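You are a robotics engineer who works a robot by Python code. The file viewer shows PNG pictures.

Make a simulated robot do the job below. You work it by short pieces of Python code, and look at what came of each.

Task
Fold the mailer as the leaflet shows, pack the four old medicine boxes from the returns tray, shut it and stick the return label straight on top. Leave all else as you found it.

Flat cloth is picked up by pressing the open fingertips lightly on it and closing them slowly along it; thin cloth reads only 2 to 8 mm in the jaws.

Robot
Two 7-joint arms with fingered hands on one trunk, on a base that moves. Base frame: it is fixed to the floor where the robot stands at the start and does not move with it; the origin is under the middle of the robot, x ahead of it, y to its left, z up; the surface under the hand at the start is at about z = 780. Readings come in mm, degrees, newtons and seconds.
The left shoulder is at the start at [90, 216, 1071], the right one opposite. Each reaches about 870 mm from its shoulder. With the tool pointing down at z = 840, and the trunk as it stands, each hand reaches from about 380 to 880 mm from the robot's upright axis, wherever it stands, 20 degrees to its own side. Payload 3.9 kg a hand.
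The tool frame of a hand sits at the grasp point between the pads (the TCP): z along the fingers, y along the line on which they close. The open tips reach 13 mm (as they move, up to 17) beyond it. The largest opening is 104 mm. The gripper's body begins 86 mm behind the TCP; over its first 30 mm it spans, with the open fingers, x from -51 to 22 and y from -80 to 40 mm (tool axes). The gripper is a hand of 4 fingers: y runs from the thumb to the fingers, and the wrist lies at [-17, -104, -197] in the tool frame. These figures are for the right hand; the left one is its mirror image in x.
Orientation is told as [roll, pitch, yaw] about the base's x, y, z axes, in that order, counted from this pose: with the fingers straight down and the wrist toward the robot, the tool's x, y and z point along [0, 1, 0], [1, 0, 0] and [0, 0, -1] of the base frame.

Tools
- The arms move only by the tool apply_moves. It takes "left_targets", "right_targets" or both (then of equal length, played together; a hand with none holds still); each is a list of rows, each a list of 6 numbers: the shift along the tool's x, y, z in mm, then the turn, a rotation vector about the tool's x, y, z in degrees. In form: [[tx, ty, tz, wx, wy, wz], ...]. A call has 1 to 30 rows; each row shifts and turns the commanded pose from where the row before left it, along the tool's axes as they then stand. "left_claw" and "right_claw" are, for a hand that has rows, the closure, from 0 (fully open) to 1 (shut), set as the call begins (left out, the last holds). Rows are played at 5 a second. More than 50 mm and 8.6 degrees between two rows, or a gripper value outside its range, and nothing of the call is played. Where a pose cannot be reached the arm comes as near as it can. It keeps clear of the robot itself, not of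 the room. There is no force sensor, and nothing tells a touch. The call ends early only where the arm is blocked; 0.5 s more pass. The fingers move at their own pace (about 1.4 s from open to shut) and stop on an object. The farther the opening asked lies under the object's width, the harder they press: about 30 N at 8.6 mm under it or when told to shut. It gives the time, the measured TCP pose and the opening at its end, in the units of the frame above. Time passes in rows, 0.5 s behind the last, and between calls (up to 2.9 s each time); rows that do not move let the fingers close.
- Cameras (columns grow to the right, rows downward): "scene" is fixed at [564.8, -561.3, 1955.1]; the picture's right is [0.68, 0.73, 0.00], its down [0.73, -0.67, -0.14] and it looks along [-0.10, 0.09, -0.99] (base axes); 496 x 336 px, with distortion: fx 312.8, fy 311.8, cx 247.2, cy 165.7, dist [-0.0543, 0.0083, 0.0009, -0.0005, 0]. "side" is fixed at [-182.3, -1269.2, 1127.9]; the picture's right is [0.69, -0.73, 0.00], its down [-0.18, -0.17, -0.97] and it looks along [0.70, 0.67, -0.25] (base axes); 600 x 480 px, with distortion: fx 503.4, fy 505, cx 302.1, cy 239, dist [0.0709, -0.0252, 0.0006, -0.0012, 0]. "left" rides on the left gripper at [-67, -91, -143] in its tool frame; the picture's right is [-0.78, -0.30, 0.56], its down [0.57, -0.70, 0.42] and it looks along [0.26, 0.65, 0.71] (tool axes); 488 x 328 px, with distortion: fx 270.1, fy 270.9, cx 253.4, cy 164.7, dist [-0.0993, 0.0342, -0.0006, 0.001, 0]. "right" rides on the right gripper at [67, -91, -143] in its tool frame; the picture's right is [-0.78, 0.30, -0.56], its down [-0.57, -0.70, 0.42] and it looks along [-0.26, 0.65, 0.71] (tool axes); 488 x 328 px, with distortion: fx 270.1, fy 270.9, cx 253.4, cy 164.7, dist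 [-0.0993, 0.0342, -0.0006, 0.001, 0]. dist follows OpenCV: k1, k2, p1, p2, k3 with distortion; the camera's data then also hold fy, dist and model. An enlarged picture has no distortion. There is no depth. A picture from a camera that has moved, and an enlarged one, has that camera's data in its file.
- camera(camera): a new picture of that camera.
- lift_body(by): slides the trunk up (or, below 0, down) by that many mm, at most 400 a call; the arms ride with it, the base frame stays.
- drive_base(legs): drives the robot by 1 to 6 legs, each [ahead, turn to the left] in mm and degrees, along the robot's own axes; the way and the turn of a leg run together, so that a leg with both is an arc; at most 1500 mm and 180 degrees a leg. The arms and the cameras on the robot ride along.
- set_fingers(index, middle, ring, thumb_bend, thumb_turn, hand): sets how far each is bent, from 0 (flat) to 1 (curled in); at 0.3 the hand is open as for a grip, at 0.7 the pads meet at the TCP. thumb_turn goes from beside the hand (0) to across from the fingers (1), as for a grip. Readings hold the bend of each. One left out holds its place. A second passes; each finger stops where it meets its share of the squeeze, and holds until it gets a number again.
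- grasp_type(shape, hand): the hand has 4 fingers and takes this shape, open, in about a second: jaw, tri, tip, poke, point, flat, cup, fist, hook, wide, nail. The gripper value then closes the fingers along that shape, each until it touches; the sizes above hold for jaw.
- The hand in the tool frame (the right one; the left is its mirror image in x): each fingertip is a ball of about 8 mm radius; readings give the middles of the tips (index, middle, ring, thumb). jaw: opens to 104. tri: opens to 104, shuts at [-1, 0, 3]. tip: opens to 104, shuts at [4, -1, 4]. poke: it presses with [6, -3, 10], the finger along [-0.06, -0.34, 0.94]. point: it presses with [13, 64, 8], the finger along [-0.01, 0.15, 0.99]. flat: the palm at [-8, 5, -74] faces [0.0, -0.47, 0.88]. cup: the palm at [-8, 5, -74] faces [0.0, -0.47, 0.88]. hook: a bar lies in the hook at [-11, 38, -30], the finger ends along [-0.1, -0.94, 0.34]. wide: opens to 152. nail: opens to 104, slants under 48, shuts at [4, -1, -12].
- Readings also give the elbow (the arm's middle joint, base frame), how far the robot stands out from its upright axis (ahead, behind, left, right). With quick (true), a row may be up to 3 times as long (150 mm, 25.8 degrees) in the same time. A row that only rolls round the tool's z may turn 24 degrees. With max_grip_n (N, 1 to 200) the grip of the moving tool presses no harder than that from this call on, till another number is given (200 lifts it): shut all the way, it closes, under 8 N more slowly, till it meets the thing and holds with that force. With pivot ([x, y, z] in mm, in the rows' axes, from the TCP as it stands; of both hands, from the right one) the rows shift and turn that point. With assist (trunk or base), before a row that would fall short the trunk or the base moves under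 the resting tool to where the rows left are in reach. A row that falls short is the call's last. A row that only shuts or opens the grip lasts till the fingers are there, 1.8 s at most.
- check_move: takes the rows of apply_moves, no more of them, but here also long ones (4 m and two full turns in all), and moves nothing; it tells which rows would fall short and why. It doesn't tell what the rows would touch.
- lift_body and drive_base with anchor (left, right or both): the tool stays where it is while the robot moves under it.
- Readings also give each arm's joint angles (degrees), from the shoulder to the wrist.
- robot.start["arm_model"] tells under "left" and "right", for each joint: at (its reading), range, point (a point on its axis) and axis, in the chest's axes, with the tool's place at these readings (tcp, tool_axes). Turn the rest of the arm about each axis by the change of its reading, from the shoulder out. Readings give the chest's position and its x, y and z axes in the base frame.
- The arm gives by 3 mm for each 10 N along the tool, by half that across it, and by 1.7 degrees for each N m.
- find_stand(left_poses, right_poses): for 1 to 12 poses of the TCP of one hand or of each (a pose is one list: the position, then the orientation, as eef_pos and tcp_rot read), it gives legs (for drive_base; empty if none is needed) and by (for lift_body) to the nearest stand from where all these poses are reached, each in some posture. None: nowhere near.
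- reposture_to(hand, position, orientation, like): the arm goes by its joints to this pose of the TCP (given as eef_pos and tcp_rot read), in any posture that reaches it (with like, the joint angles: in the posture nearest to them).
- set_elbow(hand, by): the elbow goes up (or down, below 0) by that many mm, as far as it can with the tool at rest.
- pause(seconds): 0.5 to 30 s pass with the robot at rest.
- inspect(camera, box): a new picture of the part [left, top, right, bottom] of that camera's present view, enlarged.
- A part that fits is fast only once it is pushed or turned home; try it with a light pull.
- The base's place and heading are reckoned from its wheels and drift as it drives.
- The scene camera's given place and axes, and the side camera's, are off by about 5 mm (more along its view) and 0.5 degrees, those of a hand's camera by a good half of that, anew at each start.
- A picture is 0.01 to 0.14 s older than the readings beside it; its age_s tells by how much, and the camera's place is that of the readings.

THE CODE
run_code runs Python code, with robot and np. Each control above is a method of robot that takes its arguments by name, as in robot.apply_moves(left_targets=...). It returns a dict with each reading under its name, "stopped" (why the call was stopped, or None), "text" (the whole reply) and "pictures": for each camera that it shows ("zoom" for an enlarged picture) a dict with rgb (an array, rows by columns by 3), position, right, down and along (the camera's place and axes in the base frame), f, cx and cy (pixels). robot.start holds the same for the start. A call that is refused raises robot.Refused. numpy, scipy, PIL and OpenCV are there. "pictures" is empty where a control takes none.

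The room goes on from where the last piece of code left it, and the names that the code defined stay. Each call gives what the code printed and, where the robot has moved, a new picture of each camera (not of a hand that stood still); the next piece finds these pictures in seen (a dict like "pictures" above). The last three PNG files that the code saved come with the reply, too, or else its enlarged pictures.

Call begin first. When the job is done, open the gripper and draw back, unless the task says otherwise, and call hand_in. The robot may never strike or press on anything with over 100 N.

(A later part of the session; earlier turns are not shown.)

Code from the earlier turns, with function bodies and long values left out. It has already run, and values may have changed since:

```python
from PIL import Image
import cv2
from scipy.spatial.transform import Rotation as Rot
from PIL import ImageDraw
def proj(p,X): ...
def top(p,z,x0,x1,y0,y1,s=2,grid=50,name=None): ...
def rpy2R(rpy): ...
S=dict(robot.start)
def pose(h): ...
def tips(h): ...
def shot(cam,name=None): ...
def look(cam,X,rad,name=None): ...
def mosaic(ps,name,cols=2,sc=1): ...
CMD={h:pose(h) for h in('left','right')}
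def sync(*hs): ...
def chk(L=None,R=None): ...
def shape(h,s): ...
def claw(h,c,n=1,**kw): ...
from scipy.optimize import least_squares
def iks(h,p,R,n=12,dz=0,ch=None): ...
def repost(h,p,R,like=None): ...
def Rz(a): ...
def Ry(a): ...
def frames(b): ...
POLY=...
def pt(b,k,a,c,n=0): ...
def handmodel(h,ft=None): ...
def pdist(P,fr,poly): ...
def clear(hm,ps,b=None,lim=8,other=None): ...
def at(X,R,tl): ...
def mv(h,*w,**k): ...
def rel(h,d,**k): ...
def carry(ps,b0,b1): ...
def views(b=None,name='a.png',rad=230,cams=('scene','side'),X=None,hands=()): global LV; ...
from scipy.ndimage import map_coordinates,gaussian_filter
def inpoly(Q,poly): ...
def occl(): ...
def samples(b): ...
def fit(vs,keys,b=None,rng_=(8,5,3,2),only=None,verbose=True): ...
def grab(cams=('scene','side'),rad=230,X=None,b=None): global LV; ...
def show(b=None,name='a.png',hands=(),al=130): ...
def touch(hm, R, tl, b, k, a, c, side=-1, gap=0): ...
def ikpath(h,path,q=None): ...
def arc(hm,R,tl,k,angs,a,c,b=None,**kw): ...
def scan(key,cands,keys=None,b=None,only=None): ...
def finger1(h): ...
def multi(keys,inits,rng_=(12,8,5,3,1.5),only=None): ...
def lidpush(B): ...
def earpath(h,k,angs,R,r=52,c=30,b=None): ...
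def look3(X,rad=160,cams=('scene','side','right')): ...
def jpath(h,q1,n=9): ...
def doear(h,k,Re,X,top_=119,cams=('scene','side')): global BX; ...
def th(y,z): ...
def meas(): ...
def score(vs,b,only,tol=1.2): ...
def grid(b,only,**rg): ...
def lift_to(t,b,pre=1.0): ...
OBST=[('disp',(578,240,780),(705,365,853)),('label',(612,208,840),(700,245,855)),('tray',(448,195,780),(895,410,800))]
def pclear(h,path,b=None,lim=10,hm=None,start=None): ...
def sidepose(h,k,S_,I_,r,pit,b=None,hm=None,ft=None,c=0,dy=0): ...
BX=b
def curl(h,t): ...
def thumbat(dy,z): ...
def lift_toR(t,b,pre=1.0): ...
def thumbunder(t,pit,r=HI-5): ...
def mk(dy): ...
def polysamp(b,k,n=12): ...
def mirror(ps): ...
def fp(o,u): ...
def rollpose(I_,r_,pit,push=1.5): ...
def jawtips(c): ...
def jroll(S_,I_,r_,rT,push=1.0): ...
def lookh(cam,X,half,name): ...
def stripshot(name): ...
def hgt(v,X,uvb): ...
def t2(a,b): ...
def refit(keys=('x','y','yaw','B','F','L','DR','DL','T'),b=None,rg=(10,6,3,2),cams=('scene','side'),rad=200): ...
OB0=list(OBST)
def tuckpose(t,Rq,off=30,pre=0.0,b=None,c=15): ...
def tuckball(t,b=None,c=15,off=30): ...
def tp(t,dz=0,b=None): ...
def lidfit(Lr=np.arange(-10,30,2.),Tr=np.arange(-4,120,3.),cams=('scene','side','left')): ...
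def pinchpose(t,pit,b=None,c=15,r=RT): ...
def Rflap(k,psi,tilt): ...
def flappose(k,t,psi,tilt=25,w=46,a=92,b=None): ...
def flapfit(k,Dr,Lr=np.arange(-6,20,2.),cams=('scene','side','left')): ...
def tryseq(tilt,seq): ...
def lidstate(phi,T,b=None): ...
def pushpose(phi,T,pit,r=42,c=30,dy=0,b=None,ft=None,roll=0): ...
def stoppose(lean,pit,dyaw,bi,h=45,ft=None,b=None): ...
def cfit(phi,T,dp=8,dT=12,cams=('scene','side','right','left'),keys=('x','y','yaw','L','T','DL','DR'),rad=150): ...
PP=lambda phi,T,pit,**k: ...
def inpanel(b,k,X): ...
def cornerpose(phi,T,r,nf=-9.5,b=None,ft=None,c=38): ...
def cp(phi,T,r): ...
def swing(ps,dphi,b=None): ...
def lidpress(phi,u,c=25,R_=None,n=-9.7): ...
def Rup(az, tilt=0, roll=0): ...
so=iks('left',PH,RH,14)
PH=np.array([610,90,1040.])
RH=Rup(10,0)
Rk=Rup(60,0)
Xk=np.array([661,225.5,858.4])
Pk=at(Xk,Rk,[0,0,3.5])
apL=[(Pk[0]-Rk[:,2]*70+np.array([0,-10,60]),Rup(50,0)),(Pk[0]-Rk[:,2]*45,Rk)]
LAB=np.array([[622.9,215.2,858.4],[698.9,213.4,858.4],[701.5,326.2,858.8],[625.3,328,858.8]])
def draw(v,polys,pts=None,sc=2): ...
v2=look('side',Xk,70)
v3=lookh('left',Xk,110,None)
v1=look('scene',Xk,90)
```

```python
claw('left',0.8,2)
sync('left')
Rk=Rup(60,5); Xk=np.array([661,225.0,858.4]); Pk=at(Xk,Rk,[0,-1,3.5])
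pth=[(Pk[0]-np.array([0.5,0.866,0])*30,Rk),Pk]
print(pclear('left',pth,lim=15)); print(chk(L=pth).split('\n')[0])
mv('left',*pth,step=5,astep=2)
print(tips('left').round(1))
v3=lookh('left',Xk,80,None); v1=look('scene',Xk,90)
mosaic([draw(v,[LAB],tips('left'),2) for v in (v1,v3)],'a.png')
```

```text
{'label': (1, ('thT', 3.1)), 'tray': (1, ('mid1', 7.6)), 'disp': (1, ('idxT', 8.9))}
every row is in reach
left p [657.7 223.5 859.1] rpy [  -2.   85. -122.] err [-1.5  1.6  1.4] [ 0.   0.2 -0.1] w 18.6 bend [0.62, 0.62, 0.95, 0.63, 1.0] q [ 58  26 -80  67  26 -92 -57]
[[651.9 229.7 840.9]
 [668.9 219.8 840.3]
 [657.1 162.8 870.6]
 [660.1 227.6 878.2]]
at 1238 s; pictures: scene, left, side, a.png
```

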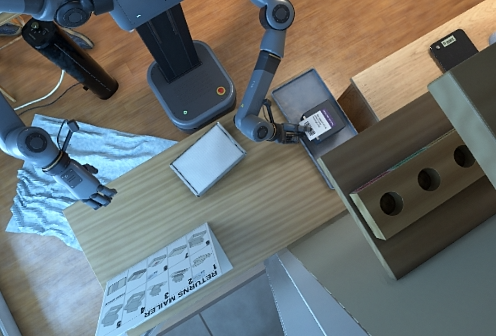

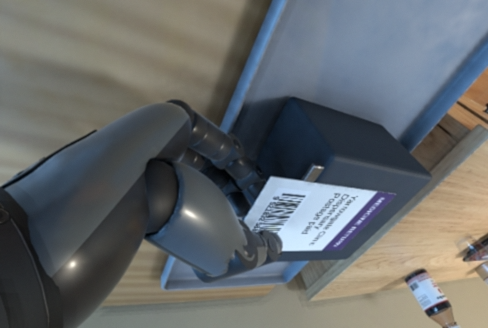

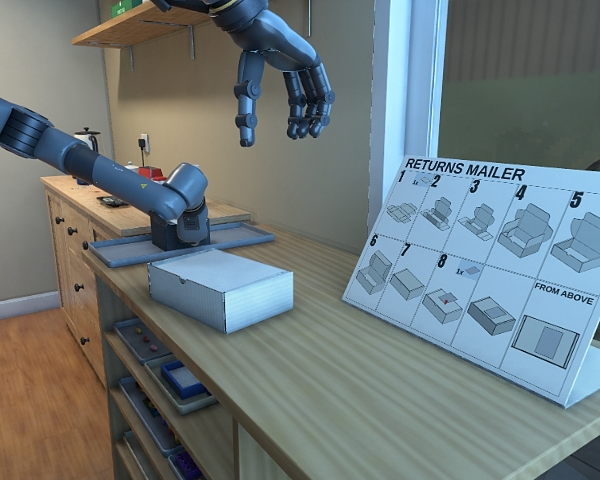

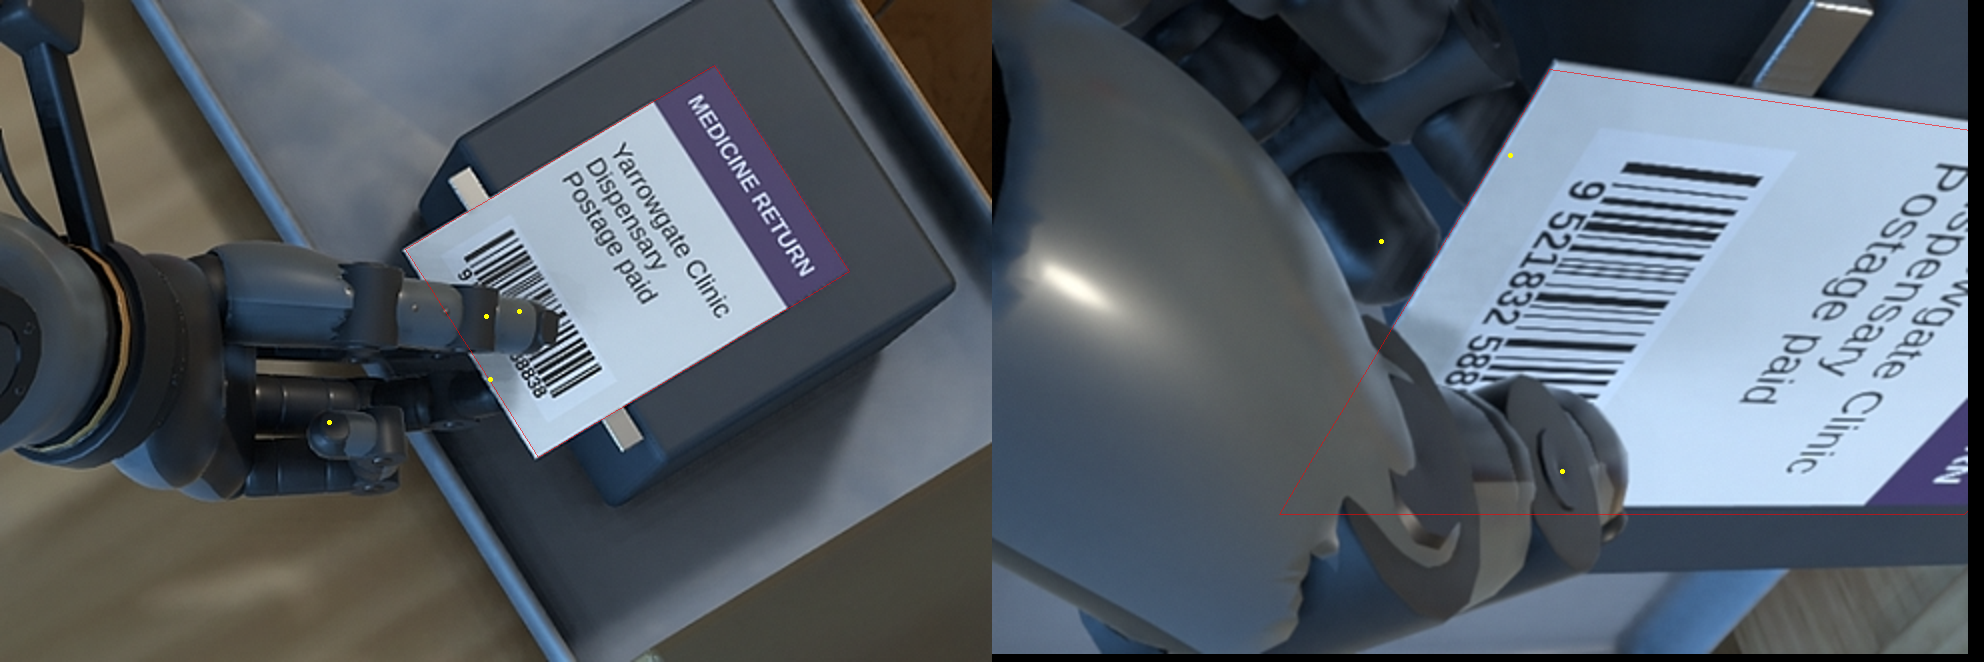

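```python
rel('left',[1,2,-0.5],step=2)
claw('left',1.0,6,max_grip_n=12)
print(tips('left').round(1),S['left_fingertips'],S['left_gripper_width'])
v3=lookh('left',Xk+np.array([0,40,0]),120,None); v1=look('scene',Xk+np.array([0,30,0]),90)
mosaic([draw(v,[LAB],tips('left'),2) for v in (v1,v3)],'a.png')
```

```text
left p [659.4 224.5 858.3] rpy [  -2.   85. -122.] err [-0.8  0.6  1.1] [ 0.1  0.2 -0.2] w 18.6 bend [0.62, 0.62, 0.95, 0.63, 1.0] q [ 58  26 -80  67  26 -92 -57]
[[655.2 231.  853.9]
 [669.4 221.3 852.7]
 [654.3 156.6 869.7]
 [660.5 227.9 865. ]] [[-6.8, 4.5, 3.5], [10.3, 5.8, 2.3], [29.4, -5.7, -62.6], [-0.7, -6.5, 2.5]] 0.0
at 1240 s; pictures: scene, left, side, a.png
```

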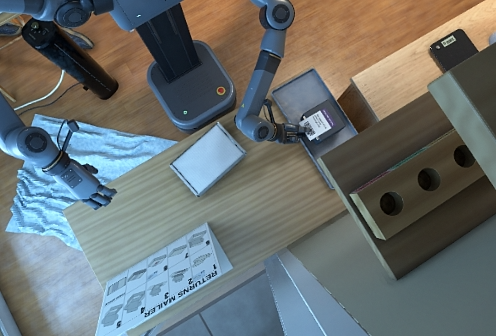

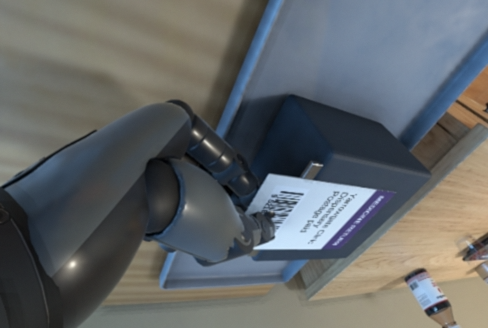

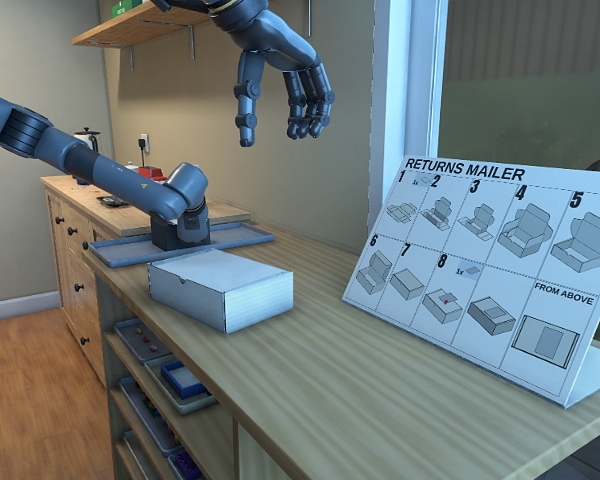

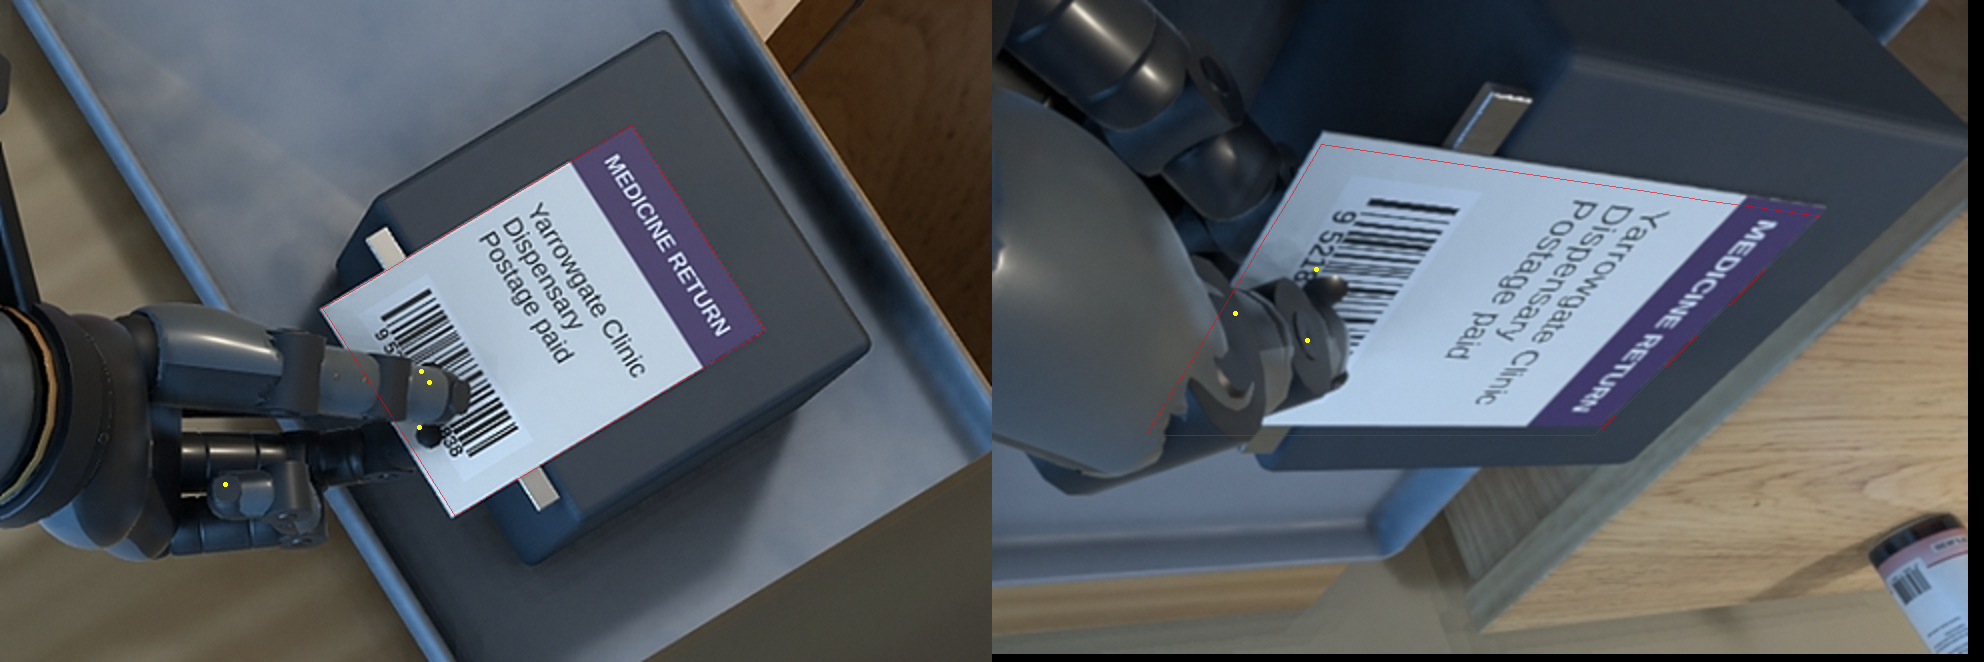

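```python
def rotabout(ps,o,axis,deg):
    Q=Rot.from_rotvec(np.array(axis,float)/np.linalg.norm(axis)*np.radians(deg)).as_matrix(); return (o+Q@(ps[0]-o),Q@ps[1])
cL0=CMD['left']; pL0=pose('left'); LABT=(LAB-pL0[0])@pL0[1]
oH=(LAB[2]+LAB[3])/2; axH=LAB[3]-LAB[2]
print(rotabout(cL0,oH,axH,6)[0]-cL0[0])
mv('left',rotabout(cL0,oH,axH,6),step=1.5,astep=1)
def labnow(): p,R=pose('left'); return p+LABT@R.T
v3=lookh('left',Xk+np.array([0,40,0]),120,None); v1=look('scene',Xk+np.array([0,30,0]),90)
mosaic([draw(v,[labnow()],tips('left'),2) for v in (v1,v3)],'a.png'); print(S['left_fingertips'])
```

```text
[9.42841075e-03 3.99136055e-01 1.08003934e+01]
left p [660.3 223.9 866.4] rpy [  15.   79. -105.] err [ 0.1 -0.4 -1.6] [ 0.1  0.1 -0.3] w 0.0 bend [0.69, 0.71, 1.0, 0.7, 1.0] q [ 57  30 -76  73  28 -91 -57]
[[-6.9, 6.8, 3.4], [10.7, 7.5, 3.6], [29.7, -3.5, -64.1], [0.2, -5.6, 2.4]]
at 1242 s; pictures: scene, left, side, a.png
```

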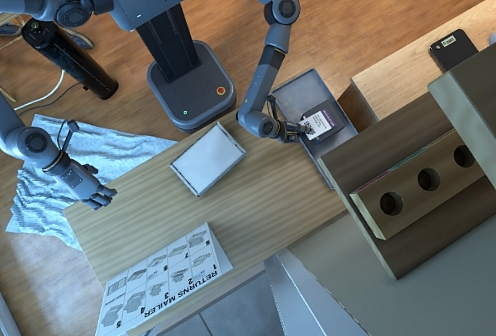

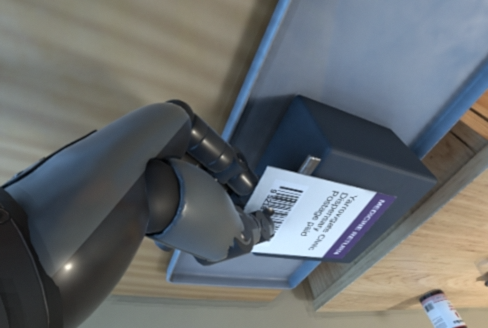

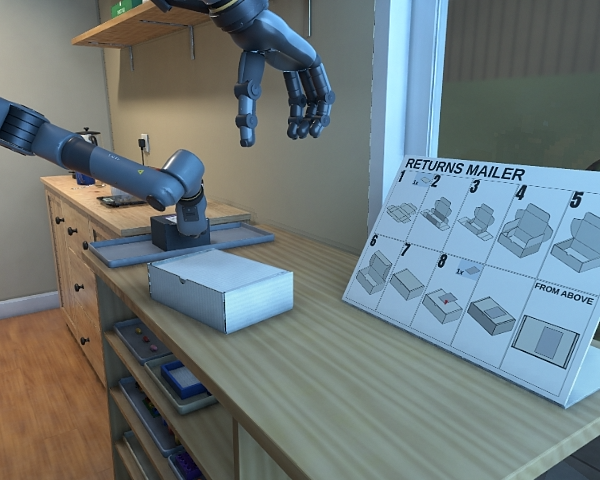

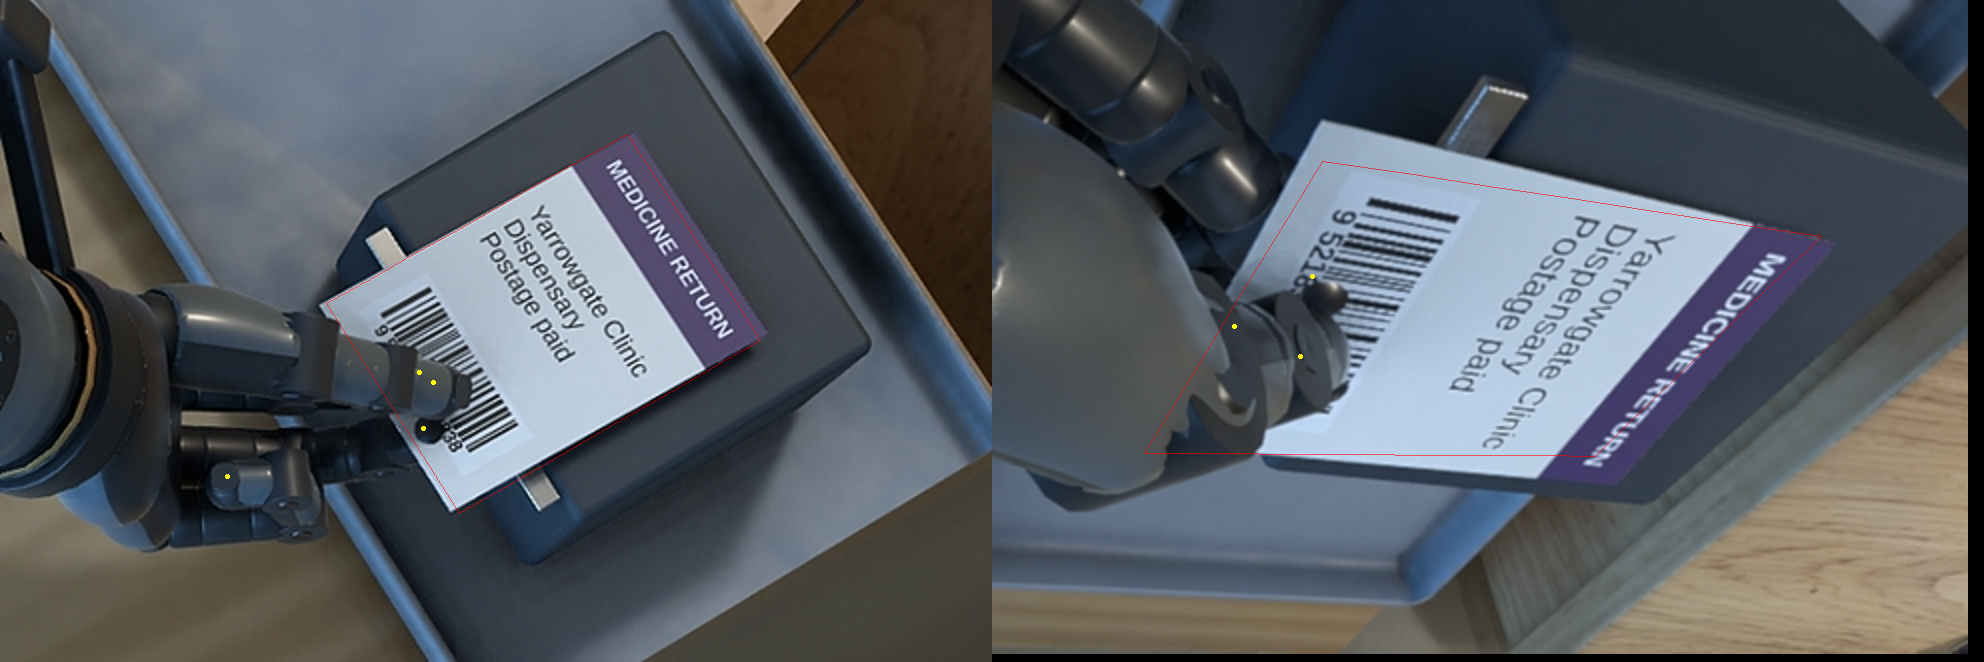

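```python
rel('left',[0,-5,30],step=5)
rel('left',[-10,-40,50],step=10)
pc=CMD['left']
Rm=Rz(-40)@pc[1]; Rn=Rz(-78.5)@pc[1]
pth=[(np.array([590,30,965.]),Rm),(np.array([505,-150,950.]),Rn)]
print(pclear('left',pth,lim=20)); print(chk(L=pth).split('\n')[0])
mv('left',*pth,step=12,astep=3)
XC=labnow().mean(0)
v3=lookh('left',XC,130,None); v1=look('scene',XC,110); v2=look('side',XC,90); v4=shot('right')
mosaic([draw(v,[labnow()],tips('left'),2 if v is not v2 else 1) for v in (v1,v3,v2,v4)],'a.png'); print(S['left_fingertips'])
```

```text
left p [657.3 218.4 902.4] rpy [  16.   80. -104.] err [-2.9 -0.9  4.4] [ 0.2 -0.2 -0.3] w 0.0 bend [0.67, 0.7, 1.0, 0.71, 1.0] q [ 58  31 -73  77  29 -95 -58]
left p [649.1 180.2 947.4] rpy [  15.   79. -105.] err [-1.1  0.9 -0.6] [ 0.1  0.1 -0.2] w 0.0 bend [0.66, 0.7, 1.0, 0.71, 1.0] q [  62   29  -72   81   32 -102  -58]
{}
every row is in reach
left p [ 504.2 -150.6  951.8] rpy [ 15.  80. 176.] err [-0.8 -0.6  1.8] [ 0.1 -0.2 -0.1] w 0.0 bend [0.65, 0.71, 1.0, 0.72, 1.0] q [ 67  21 -88 110  20 -79 -85]
[[-7.7, 10.1, 6.4], [10.7, 7.5, 3.6], [29.7, -3.5, -64.1], [0.2, -3.0, 0.9]]
at 1253 s; pictures: scene, left, side, a.png
```

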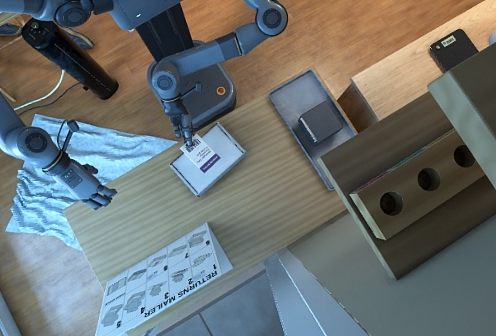

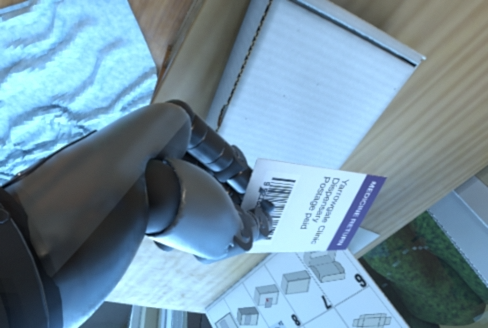

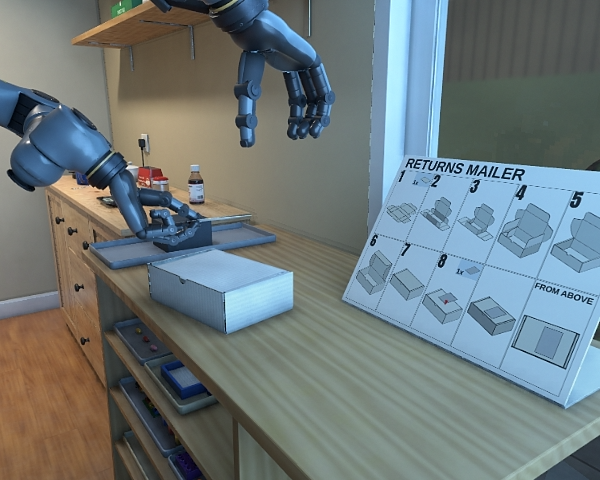

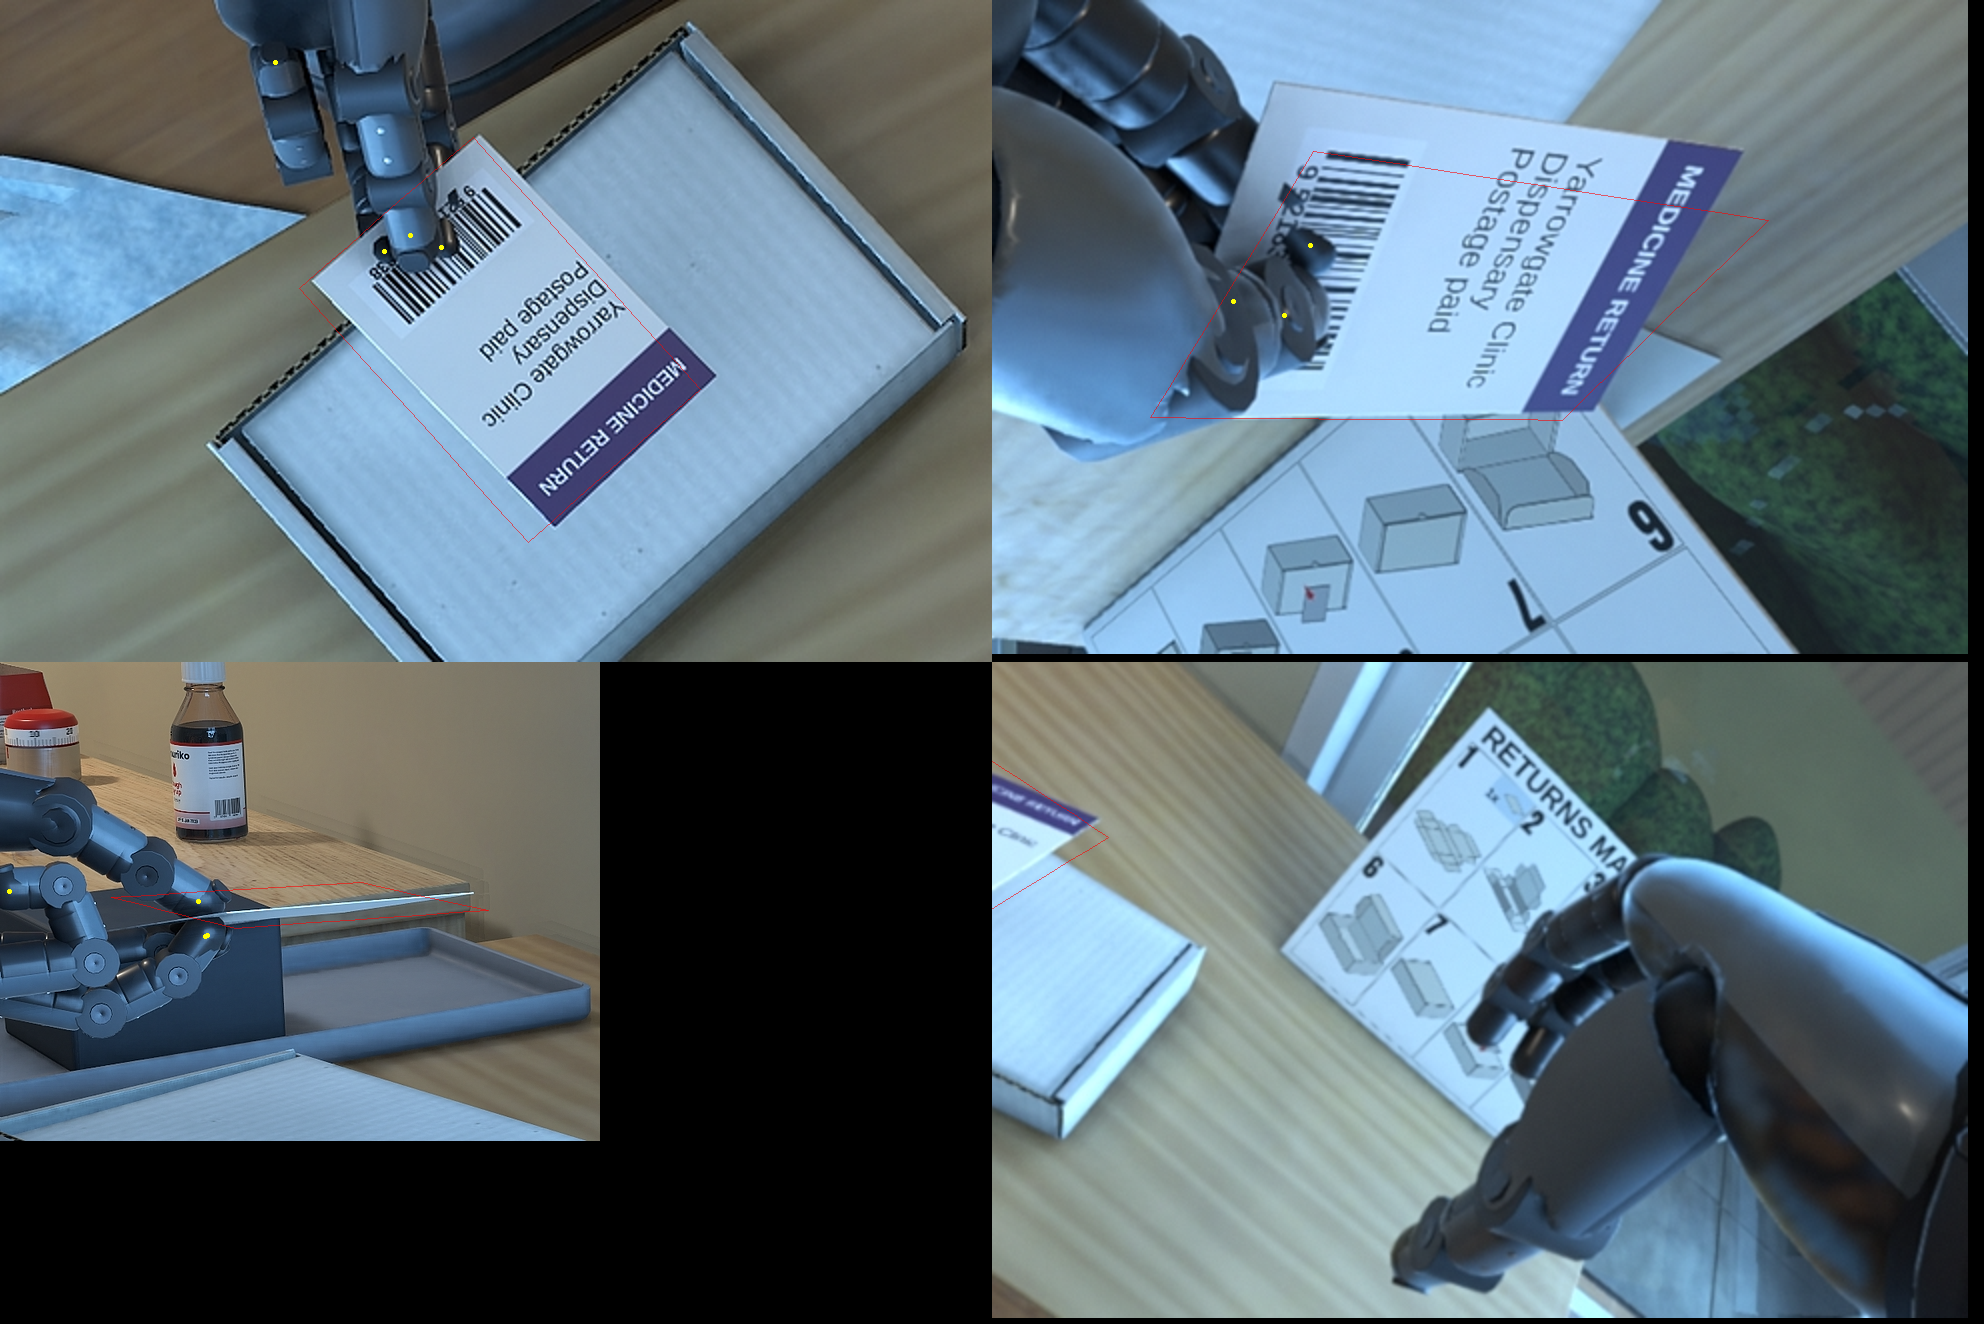

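```python
LW,LH=38.1,57.0
LC=np.array([[-LH,LW,0],[-LH,-LW,0],[LH,-LW,0],[LH,LW,0]])
def labC(x): return x[:3]+LC@Rot.from_euler('xyz',x[3:],degrees=True).as_matrix().T
def labpick(obs,x0):
    so=least_squares(lambda x:np.concatenate([(proj(v,labC(x)[[i]])[0]-np.array(uv))*np.linalg.norm(v['position']-x[:3])/v['f'] for v,i,uv in obs]),x0); print(so.x.round(1),np.abs(so.fun).max().round(1)); return so.x
h2=lambda u,v,ox=0,oy=0:((u-ox)/2-0.25,(v-oy)/2-0.25)
obs=[(v1,0,h2(479,135)),(v1,1,h2(313,284)),(v1,2,h2(555,527)),(v1,3,h2(716,376)),(v3,0,h2(1274,83,992)),(v3,3,h2(1743,152,992)),(v3,2,h2(1595,411,992)),(v2,1,(224,254)),(v2,2,(473,232)),(v4,2,h2(1098,819,992,662))]
xl=labpick(obs,np.r_[XC,0,0,10]); print(labC(xl).round(1))
Rl=Rot.from_euler('xyz',xl[3:],degrees=True).as_matrix(); print('tips in label',((tips('left')-xl[:3])@Rl).round(1))
vs=look('scene',[660,300,800],260); top(vs,798,420,920,160,440,s=2,name='a.png')
```

```text
[ 547.5 -138.6  941.7  -14.3    5.2   12.7] 2.2
[[ 483.2 -115.2  937.5]
 [ 501.1 -186.9  956.2]
 [ 611.8 -161.9  945.9]
 [ 593.9  -90.2  927.2]]
tips in label [[ -37.     2.7   -4.2]
 [ -48.7  -12.    -4.9]
 [-115.2    1.3   16.7]
 [ -44.6   -5.1    7.9]]
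at 1253 s; pictures: a.png
```

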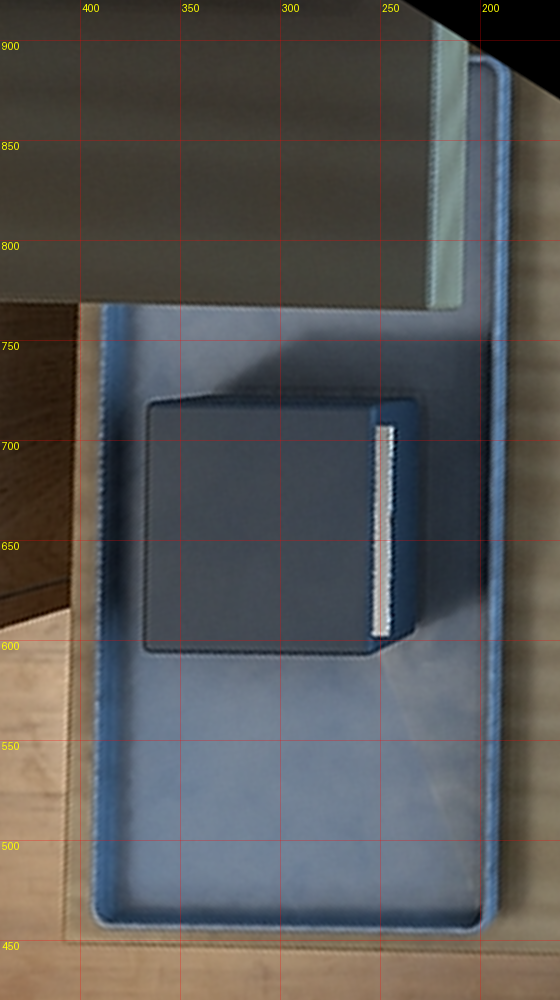

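```python
Eu=lambda x: Rot.from_euler('xyz',x[3:],degrees=True).as_matrix()
def labfit(vs,x0,rgs=(3,2,1.2),fix=None,wts=None):
    x=np.array(x0,float); t=np.linspace(-0.9,0.9,19)
    Ploc=np.concatenate([np.c_[t*LH,t*0+LW,t*0],np.c_[t*LH,t*0-LW,t*0],np.c_[t*0+LH,t*LW,t*0],np.c_[t*0-LH,t*LW,t*0]]); Tl=np.repeat([[1,0,0],[1,0,0],[0,1,0],[0,1,0.]],len(t),0)
    sph=[]
    for h in('left','right'):
        hm=handmodel(h);p,R=pose(h);sph.append(np.c_[p+hm[0]@R.T,hm[1]+3])
    sph=np.concatenate(sph)
    for rg in rgs:
        ob=[]
        for vi,v in enumerate(vs):
            X=x[:3]+Ploc@Eu(x).T; c=v['position']; D=c-X; dist=np.linalg.norm(D,axis=1); D/=dist[:,None]
            w=sph[None,:,:3]-X[:,None]; tt=(w*D[:,None]).sum(2); d2=(w*w).sum(2)-tt*tt; far=np.linalg.norm(sph[:,:3]-c,axis=1)>sph[:,3]+12
            vis=~((tt>0)&(tt<dist[:,None])&(d2<sph[:,3]**2)&far).any(1)
            u=proj(v,X); tg=proj(v,X+Tl@Eu(x).T)-u; tg/=np.linalg.norm(tg,axis=1)[:,None]; nn=np.c_[-tg[:,1],tg[:,0]]; ppm=v['f']/dist
            g=gaussian_filter(v['rgb'].astype(float),(0.7,0.7,0)); H_,W_=g.shape[:2]
            for i in np.where(vis&(u[:,0]>6)&(u[:,0]<W_-6)&(u[:,1]>6)&(u[:,1]<H_-6))[0]:
                R_=max(rg*ppm[i],1.5); o=np.arange(-R_,R_+.01,0.25); pp=u[i]+o[:,None,None]*nn[i]+np.array([-2,0,2])[None,:,None]*tg[i]
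                G=sum(np.gradient(map_coordinates(g[...,k],[pp[...,1],pp[...,0]],order=1,mode='nearest').mean(1))**2 for k in range(3))**.5/0.25*np.exp(-0.3*(o/R_)**2); j=G.argmax()
                if G[j]>4 and 0<j<len(o)-1: ob.append((vi,i,u[i]+o[j]*nn[i],nn[i],ppm[i]))
        xs=x.copy(); free=[k for k in range(6) if not(fix and k in fix)]
        def rs(z):
            xx=xs.copy(); xx[free]=z; X=xx[:3]+Ploc@Eu(xx).T; U=[proj(v,X) for v in vs]
            return np.r_[[(U[vi][i]-uv)@n/pm*(wts[vi] if wts else 1) for vi,i,uv,n,pm in ob],(z-xs[free])*0.05]
        so=least_squares(rs,x[free],loss='cauchy',f_scale=0.7); x[free]=so.x
    print('label',x.round(1),'n',len(ob),'med',np.median(np.abs(so.fun)).round(2)); return x
xl=labfit([v1,v2,v3,v4],xl)
def setgrip(x):
    global GL
    p,R=pose('left'); GL=(R.T@(x[:3]-p),R.T@Eu(x))
def labest():
    p,R=pose('left'); return np.r_[p+R@GL[0],Rot.from_matrix(R@GL[1]).as_euler('xyz',degrees=True)]
setgrip(xl)
ZL=850.3
def labtarget(al,gap,a=57.0,b_=-20.0):
    Rl=Rz(BX['yaw'])@Ry(al); E=pt(BX,'base',a,b_,0); E[2]=ZL+gap; c=E-Rl@np.array([LH,0,0])
    R=Rl@GL[1].T; return (c-R@GL[0],R)
for al in(14,17,20,23):
    ps=labtarget(al,0); print(al,ps[0].round(0),clear(handmodel('left'),ps,BX,30),chk(L=[ps]).split('\n')[0][:60])
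```

```text
label [ 548.3 -138.1  943.3  -13.9    5.3   12.8] n 181 med 0.18
14 [ 519. -161.  879.] {'F': ('mid2', -0.1), 'L': ('mid2', -1.9), 'T': ('mid2', -0.5)} every row is in reach
17 [ 520. -160.  884.] {'F': ('mid2', 6.5), 'L': ('mid2', 4.8), 'T': ('mid2', 6.0)} every row is in reach
20 [ 522. -160.  889.] {'F': ('mid2', 13.3), 'L': ('mid2', 11.4), 'T': ('mid2', 12.8)} every row is in reach
23 [ 524. -160.  894.] {'F': ('mid2', 20.1), 'L': ('mid2', 18.1), 'T': ('mid2', 19.6)} every row is in reach
at 1253 s; pictures: scene, side
```

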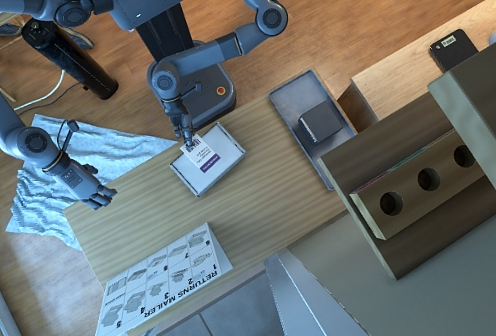

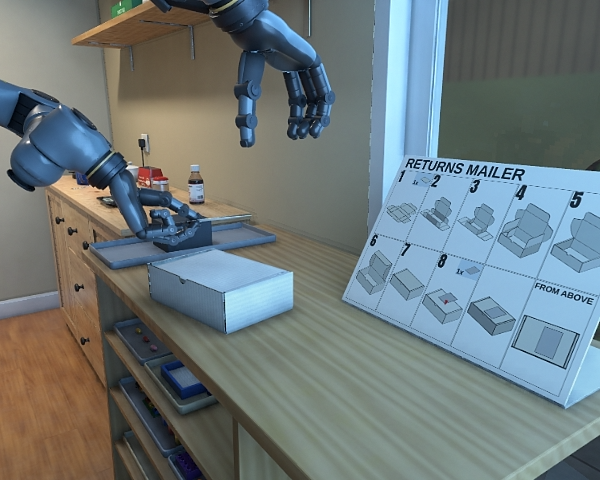

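```python
def lablook(cams=('scene','side','left'),name='a.png',extra=(),fix=None,x0=None,rgs=(4,2.5,1.2)):
    x0=labest() if x0 is None else x0; XC=x0[:3]
    vs=[look(c,XC,115 if c=='scene' else 95) if c in('scene','side') else lookh(c,XC,135,None) for c in cams]
    x=labfit(vs,x0,rgs=rgs,fix=fix)
    lidP=[pt(BX,'L',a,c,-1.5) for a,c in POLY['L']]
    mosaic([draw(v,[labC(x),lidP]+list(extra),None,2 if c!='side' else 1) for v,c in zip(vs,cams)],name)
    print('corners in box',inpanel(BX,'base',labC(x)).tolist(),'yaw diff',round(x[5]-BX['yaw'],1)); return x,vs
sync('left')
mv('left',labtarget(20,45),labtarget(20,20),step=8,astep=3)
print(S['left_fingertips'])
xl,vs=lablook()
```

```text
left p [ 520.  -159.9  909. ] rpy [ -1.  60. 155.] err [-2.   0.2  0.1] [-0.2  0.1  0.3] w 0.0 bend [0.66, 0.71, 1.0, 0.71, 1.0] q [  70   16  -83   99   46  -77 -103]
[[-8.2, 10.7, 5.1], [10.7, 7.5, 3.6], [29.7, -3.5, -64.1], [0.2, -3.0, 0.9]]
label [ 5.621e+02 -1.493e+02  8.887e+02  3.000e-01  2.080e+01  1.060e+01] n 172 med 0.23
corners in box [[-51.0, 17.9, 127.7], [-50.5, -58.3, 127.3], [56.1, -57.3, 86.7], [55.5, 18.9, 87.2]] yaw diff 0.5
at 1256 s; pictures: scene, left, side, a.png
```

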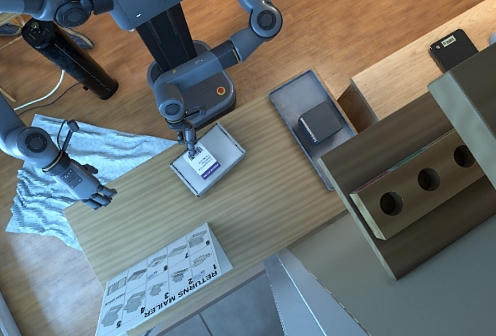

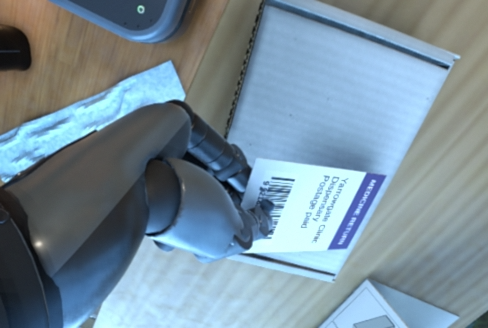

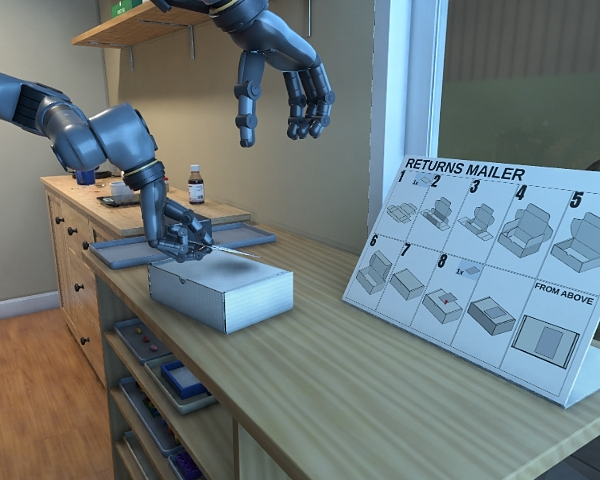

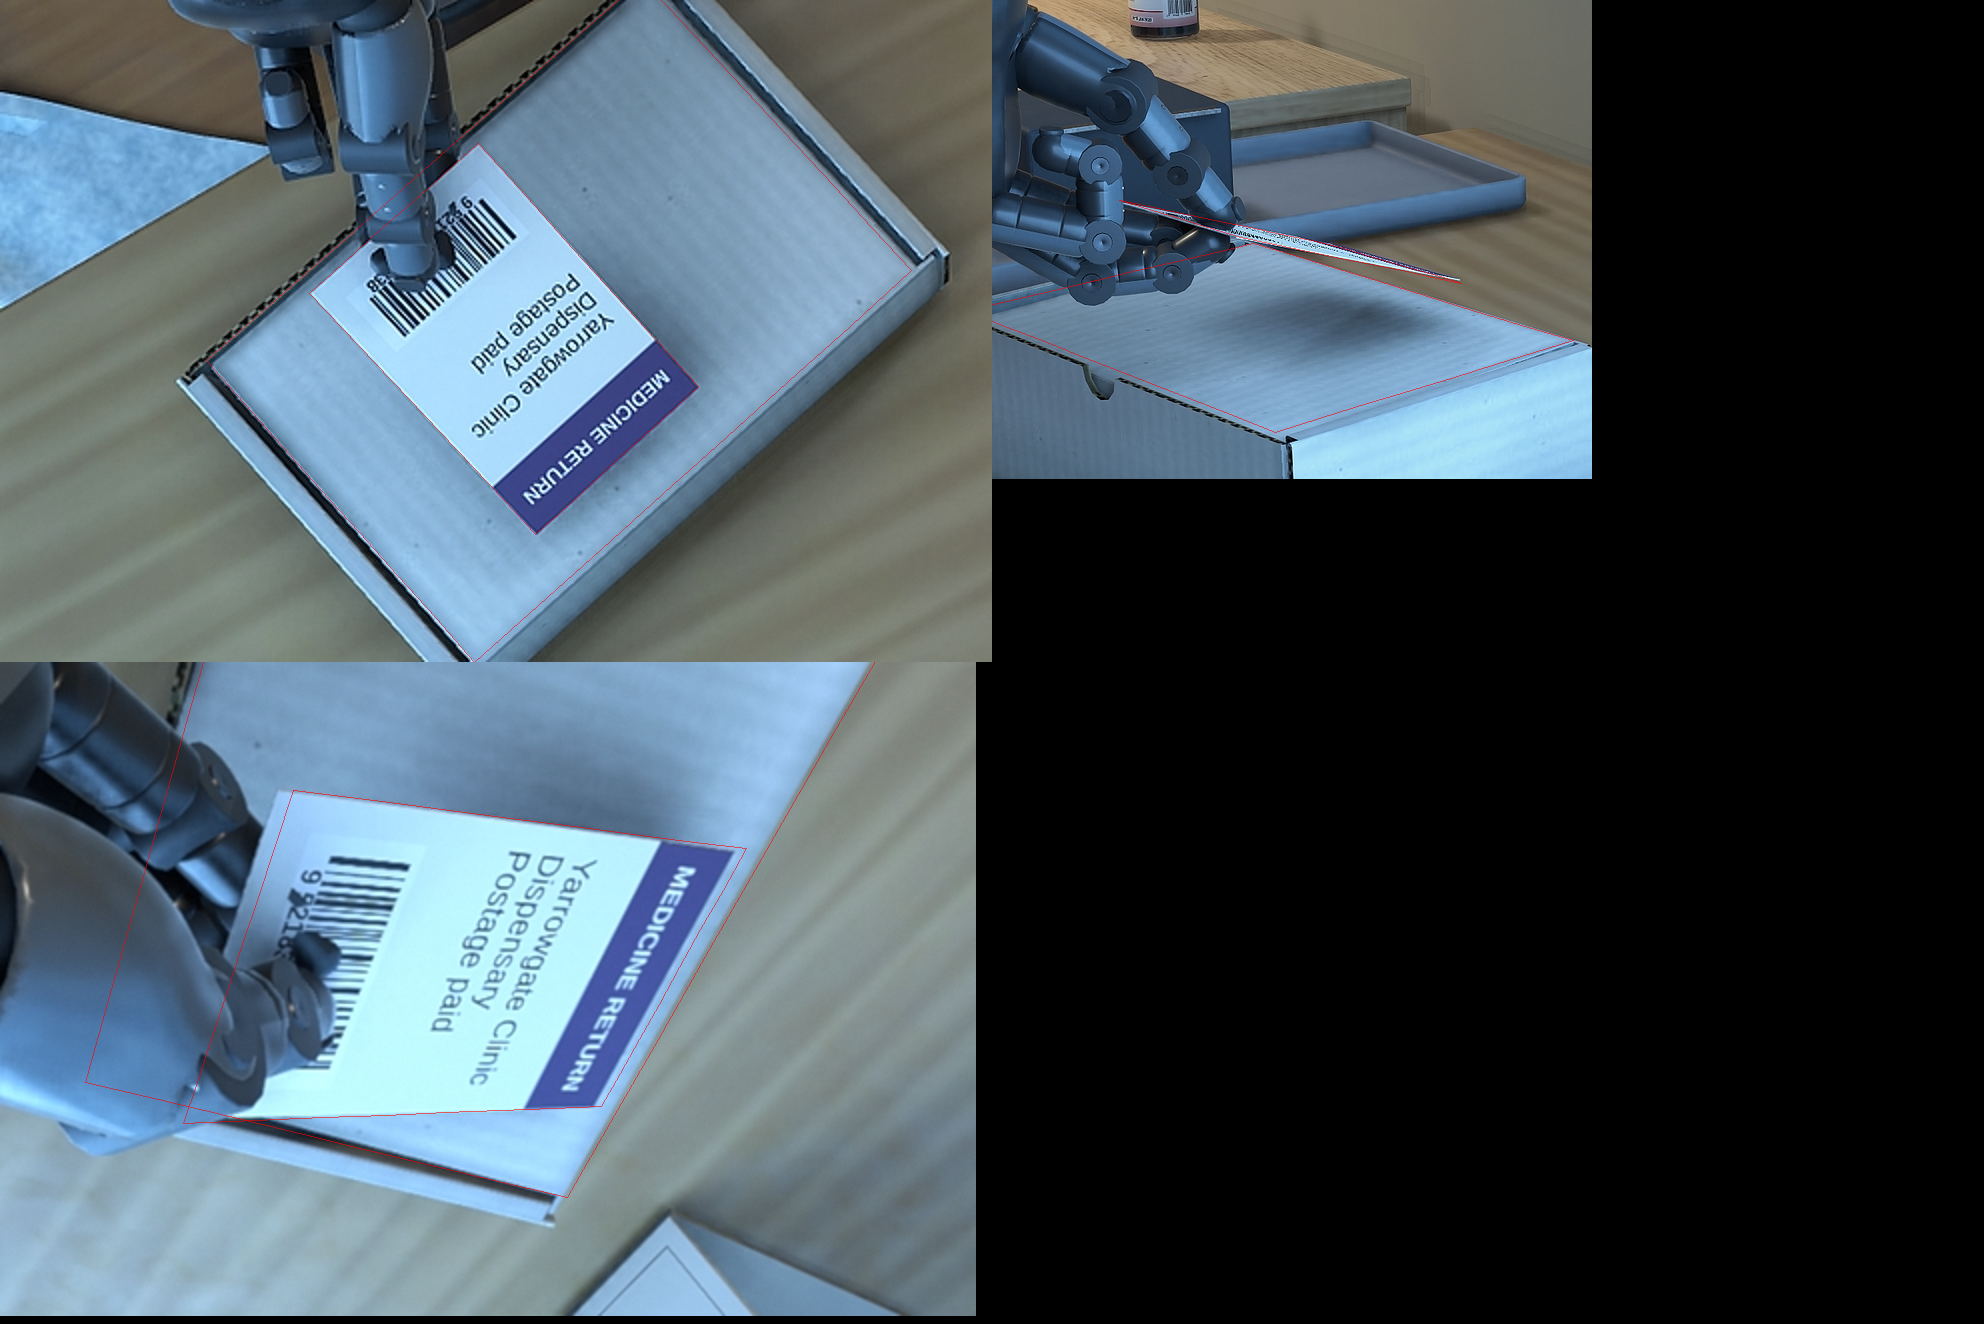

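```python
setgrip(xl)
vT=look('scene',pt(BX,'base',0,0,68),135)
def lidtop(v,name='a.png',s=5,z=68.5,marks=()):
    aa,bb=np.mgrid[95:-95:-1/s,135:-135:-1/s]; o,d,e_,n=frames(BX)['base']
    X=o+aa.reshape(-1,1)*d+bb.reshape(-1,1)*e_+z*n; m=proj(v,X).astype(np.float32).reshape(*aa.shape,2)
    A=cv2.remap(v['rgb'],m[...,0],m[...,1],cv2.INTER_CUBIC); im=Image.fromarray(A); dr=ImageDraw.Draw(im,'RGBA')
    for a in(-75.9,75.9): dr.line([0,(95-a)*s,270*s,(95-a)*s],fill=(255,0,0,120))
    for b_ in(-117.5,117.5): dr.line([(135-b_)*s,0,(135-b_)*s,190*s],fill=(255,0,0,120))
    for P in marks: dr.line([((135-b_)*s,(95-a)*s) for a,b_ in list(P)+[P[0]]],fill=(0,255,0,160))
    im.save(name); return A
A=lidtop(vT)
shape('right','point'); ftP=np.array(S['right_fingertips']); print(ftP,S['right_bend'])
for yaw in(40,55,70):
  for pit in(-10,0):
    Rr=rpy2R([0,pit,yaw]); ps=at(pt(BX,'base',49,-20,81),Rr,ftP[0])
    print(yaw,pit,ps[0].round(0),clear(handmodel('right'),ps,BX,20,other=(handmodel('left'),labtarget(20,0))),chk(R=[(ps[0]+np.array([-20,-100,150]),Rr),(ps[0]+np.array([0,0,40]),Rr),ps]).split('\n')[0][:150])
```

```text
[[ 13.1  63.8  -1. ]
 [-10.7  -8.3 -51.2]
 [-30.4 -11.6 -54.1]
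 [ 20.9  31.4 -27.2]] [0.28, 0.96, 0.96, 1.0, 0.83]
40 -10 [ 568. -192.  850.] {'B': ('idxT', 18.1), 'L': ('idxT', 3.9), 'hand': ('th2', 'thT', 21.0)} every row is in reach
40 0 [ 568. -193.  862.] {'B': ('idxT', 18.1), 'L': ('idxT', 3.9), 'hand': ('cam', 'wrist', 6.7)} every row is in reach
55 -10 [ 583. -200.  850.] {'B': ('idxT', 18.1), 'L': ('idxT', 3.9), 'hand': ('th2', 'thT', 37.9)} every row is in reach
55 0 [ 582. -201.  862.] {'B': ('idxT', 18.1), 'L': ('idxT', 3.9), 'hand': ('th2', 'thT', 37.2)} every row is in reach
70 -10 [ 599. -205.  850.] {'B': ('idxT', 18.1), 'L': ('idxT', 3.9)} every row is in reach
70 0 [ 598. -206.  862.] {'B': ('idxT', 18.1), 'L': ('idxT', 3.9)} every row is in reach
at 1257 s; pictures: scene, right, side, a.png
```

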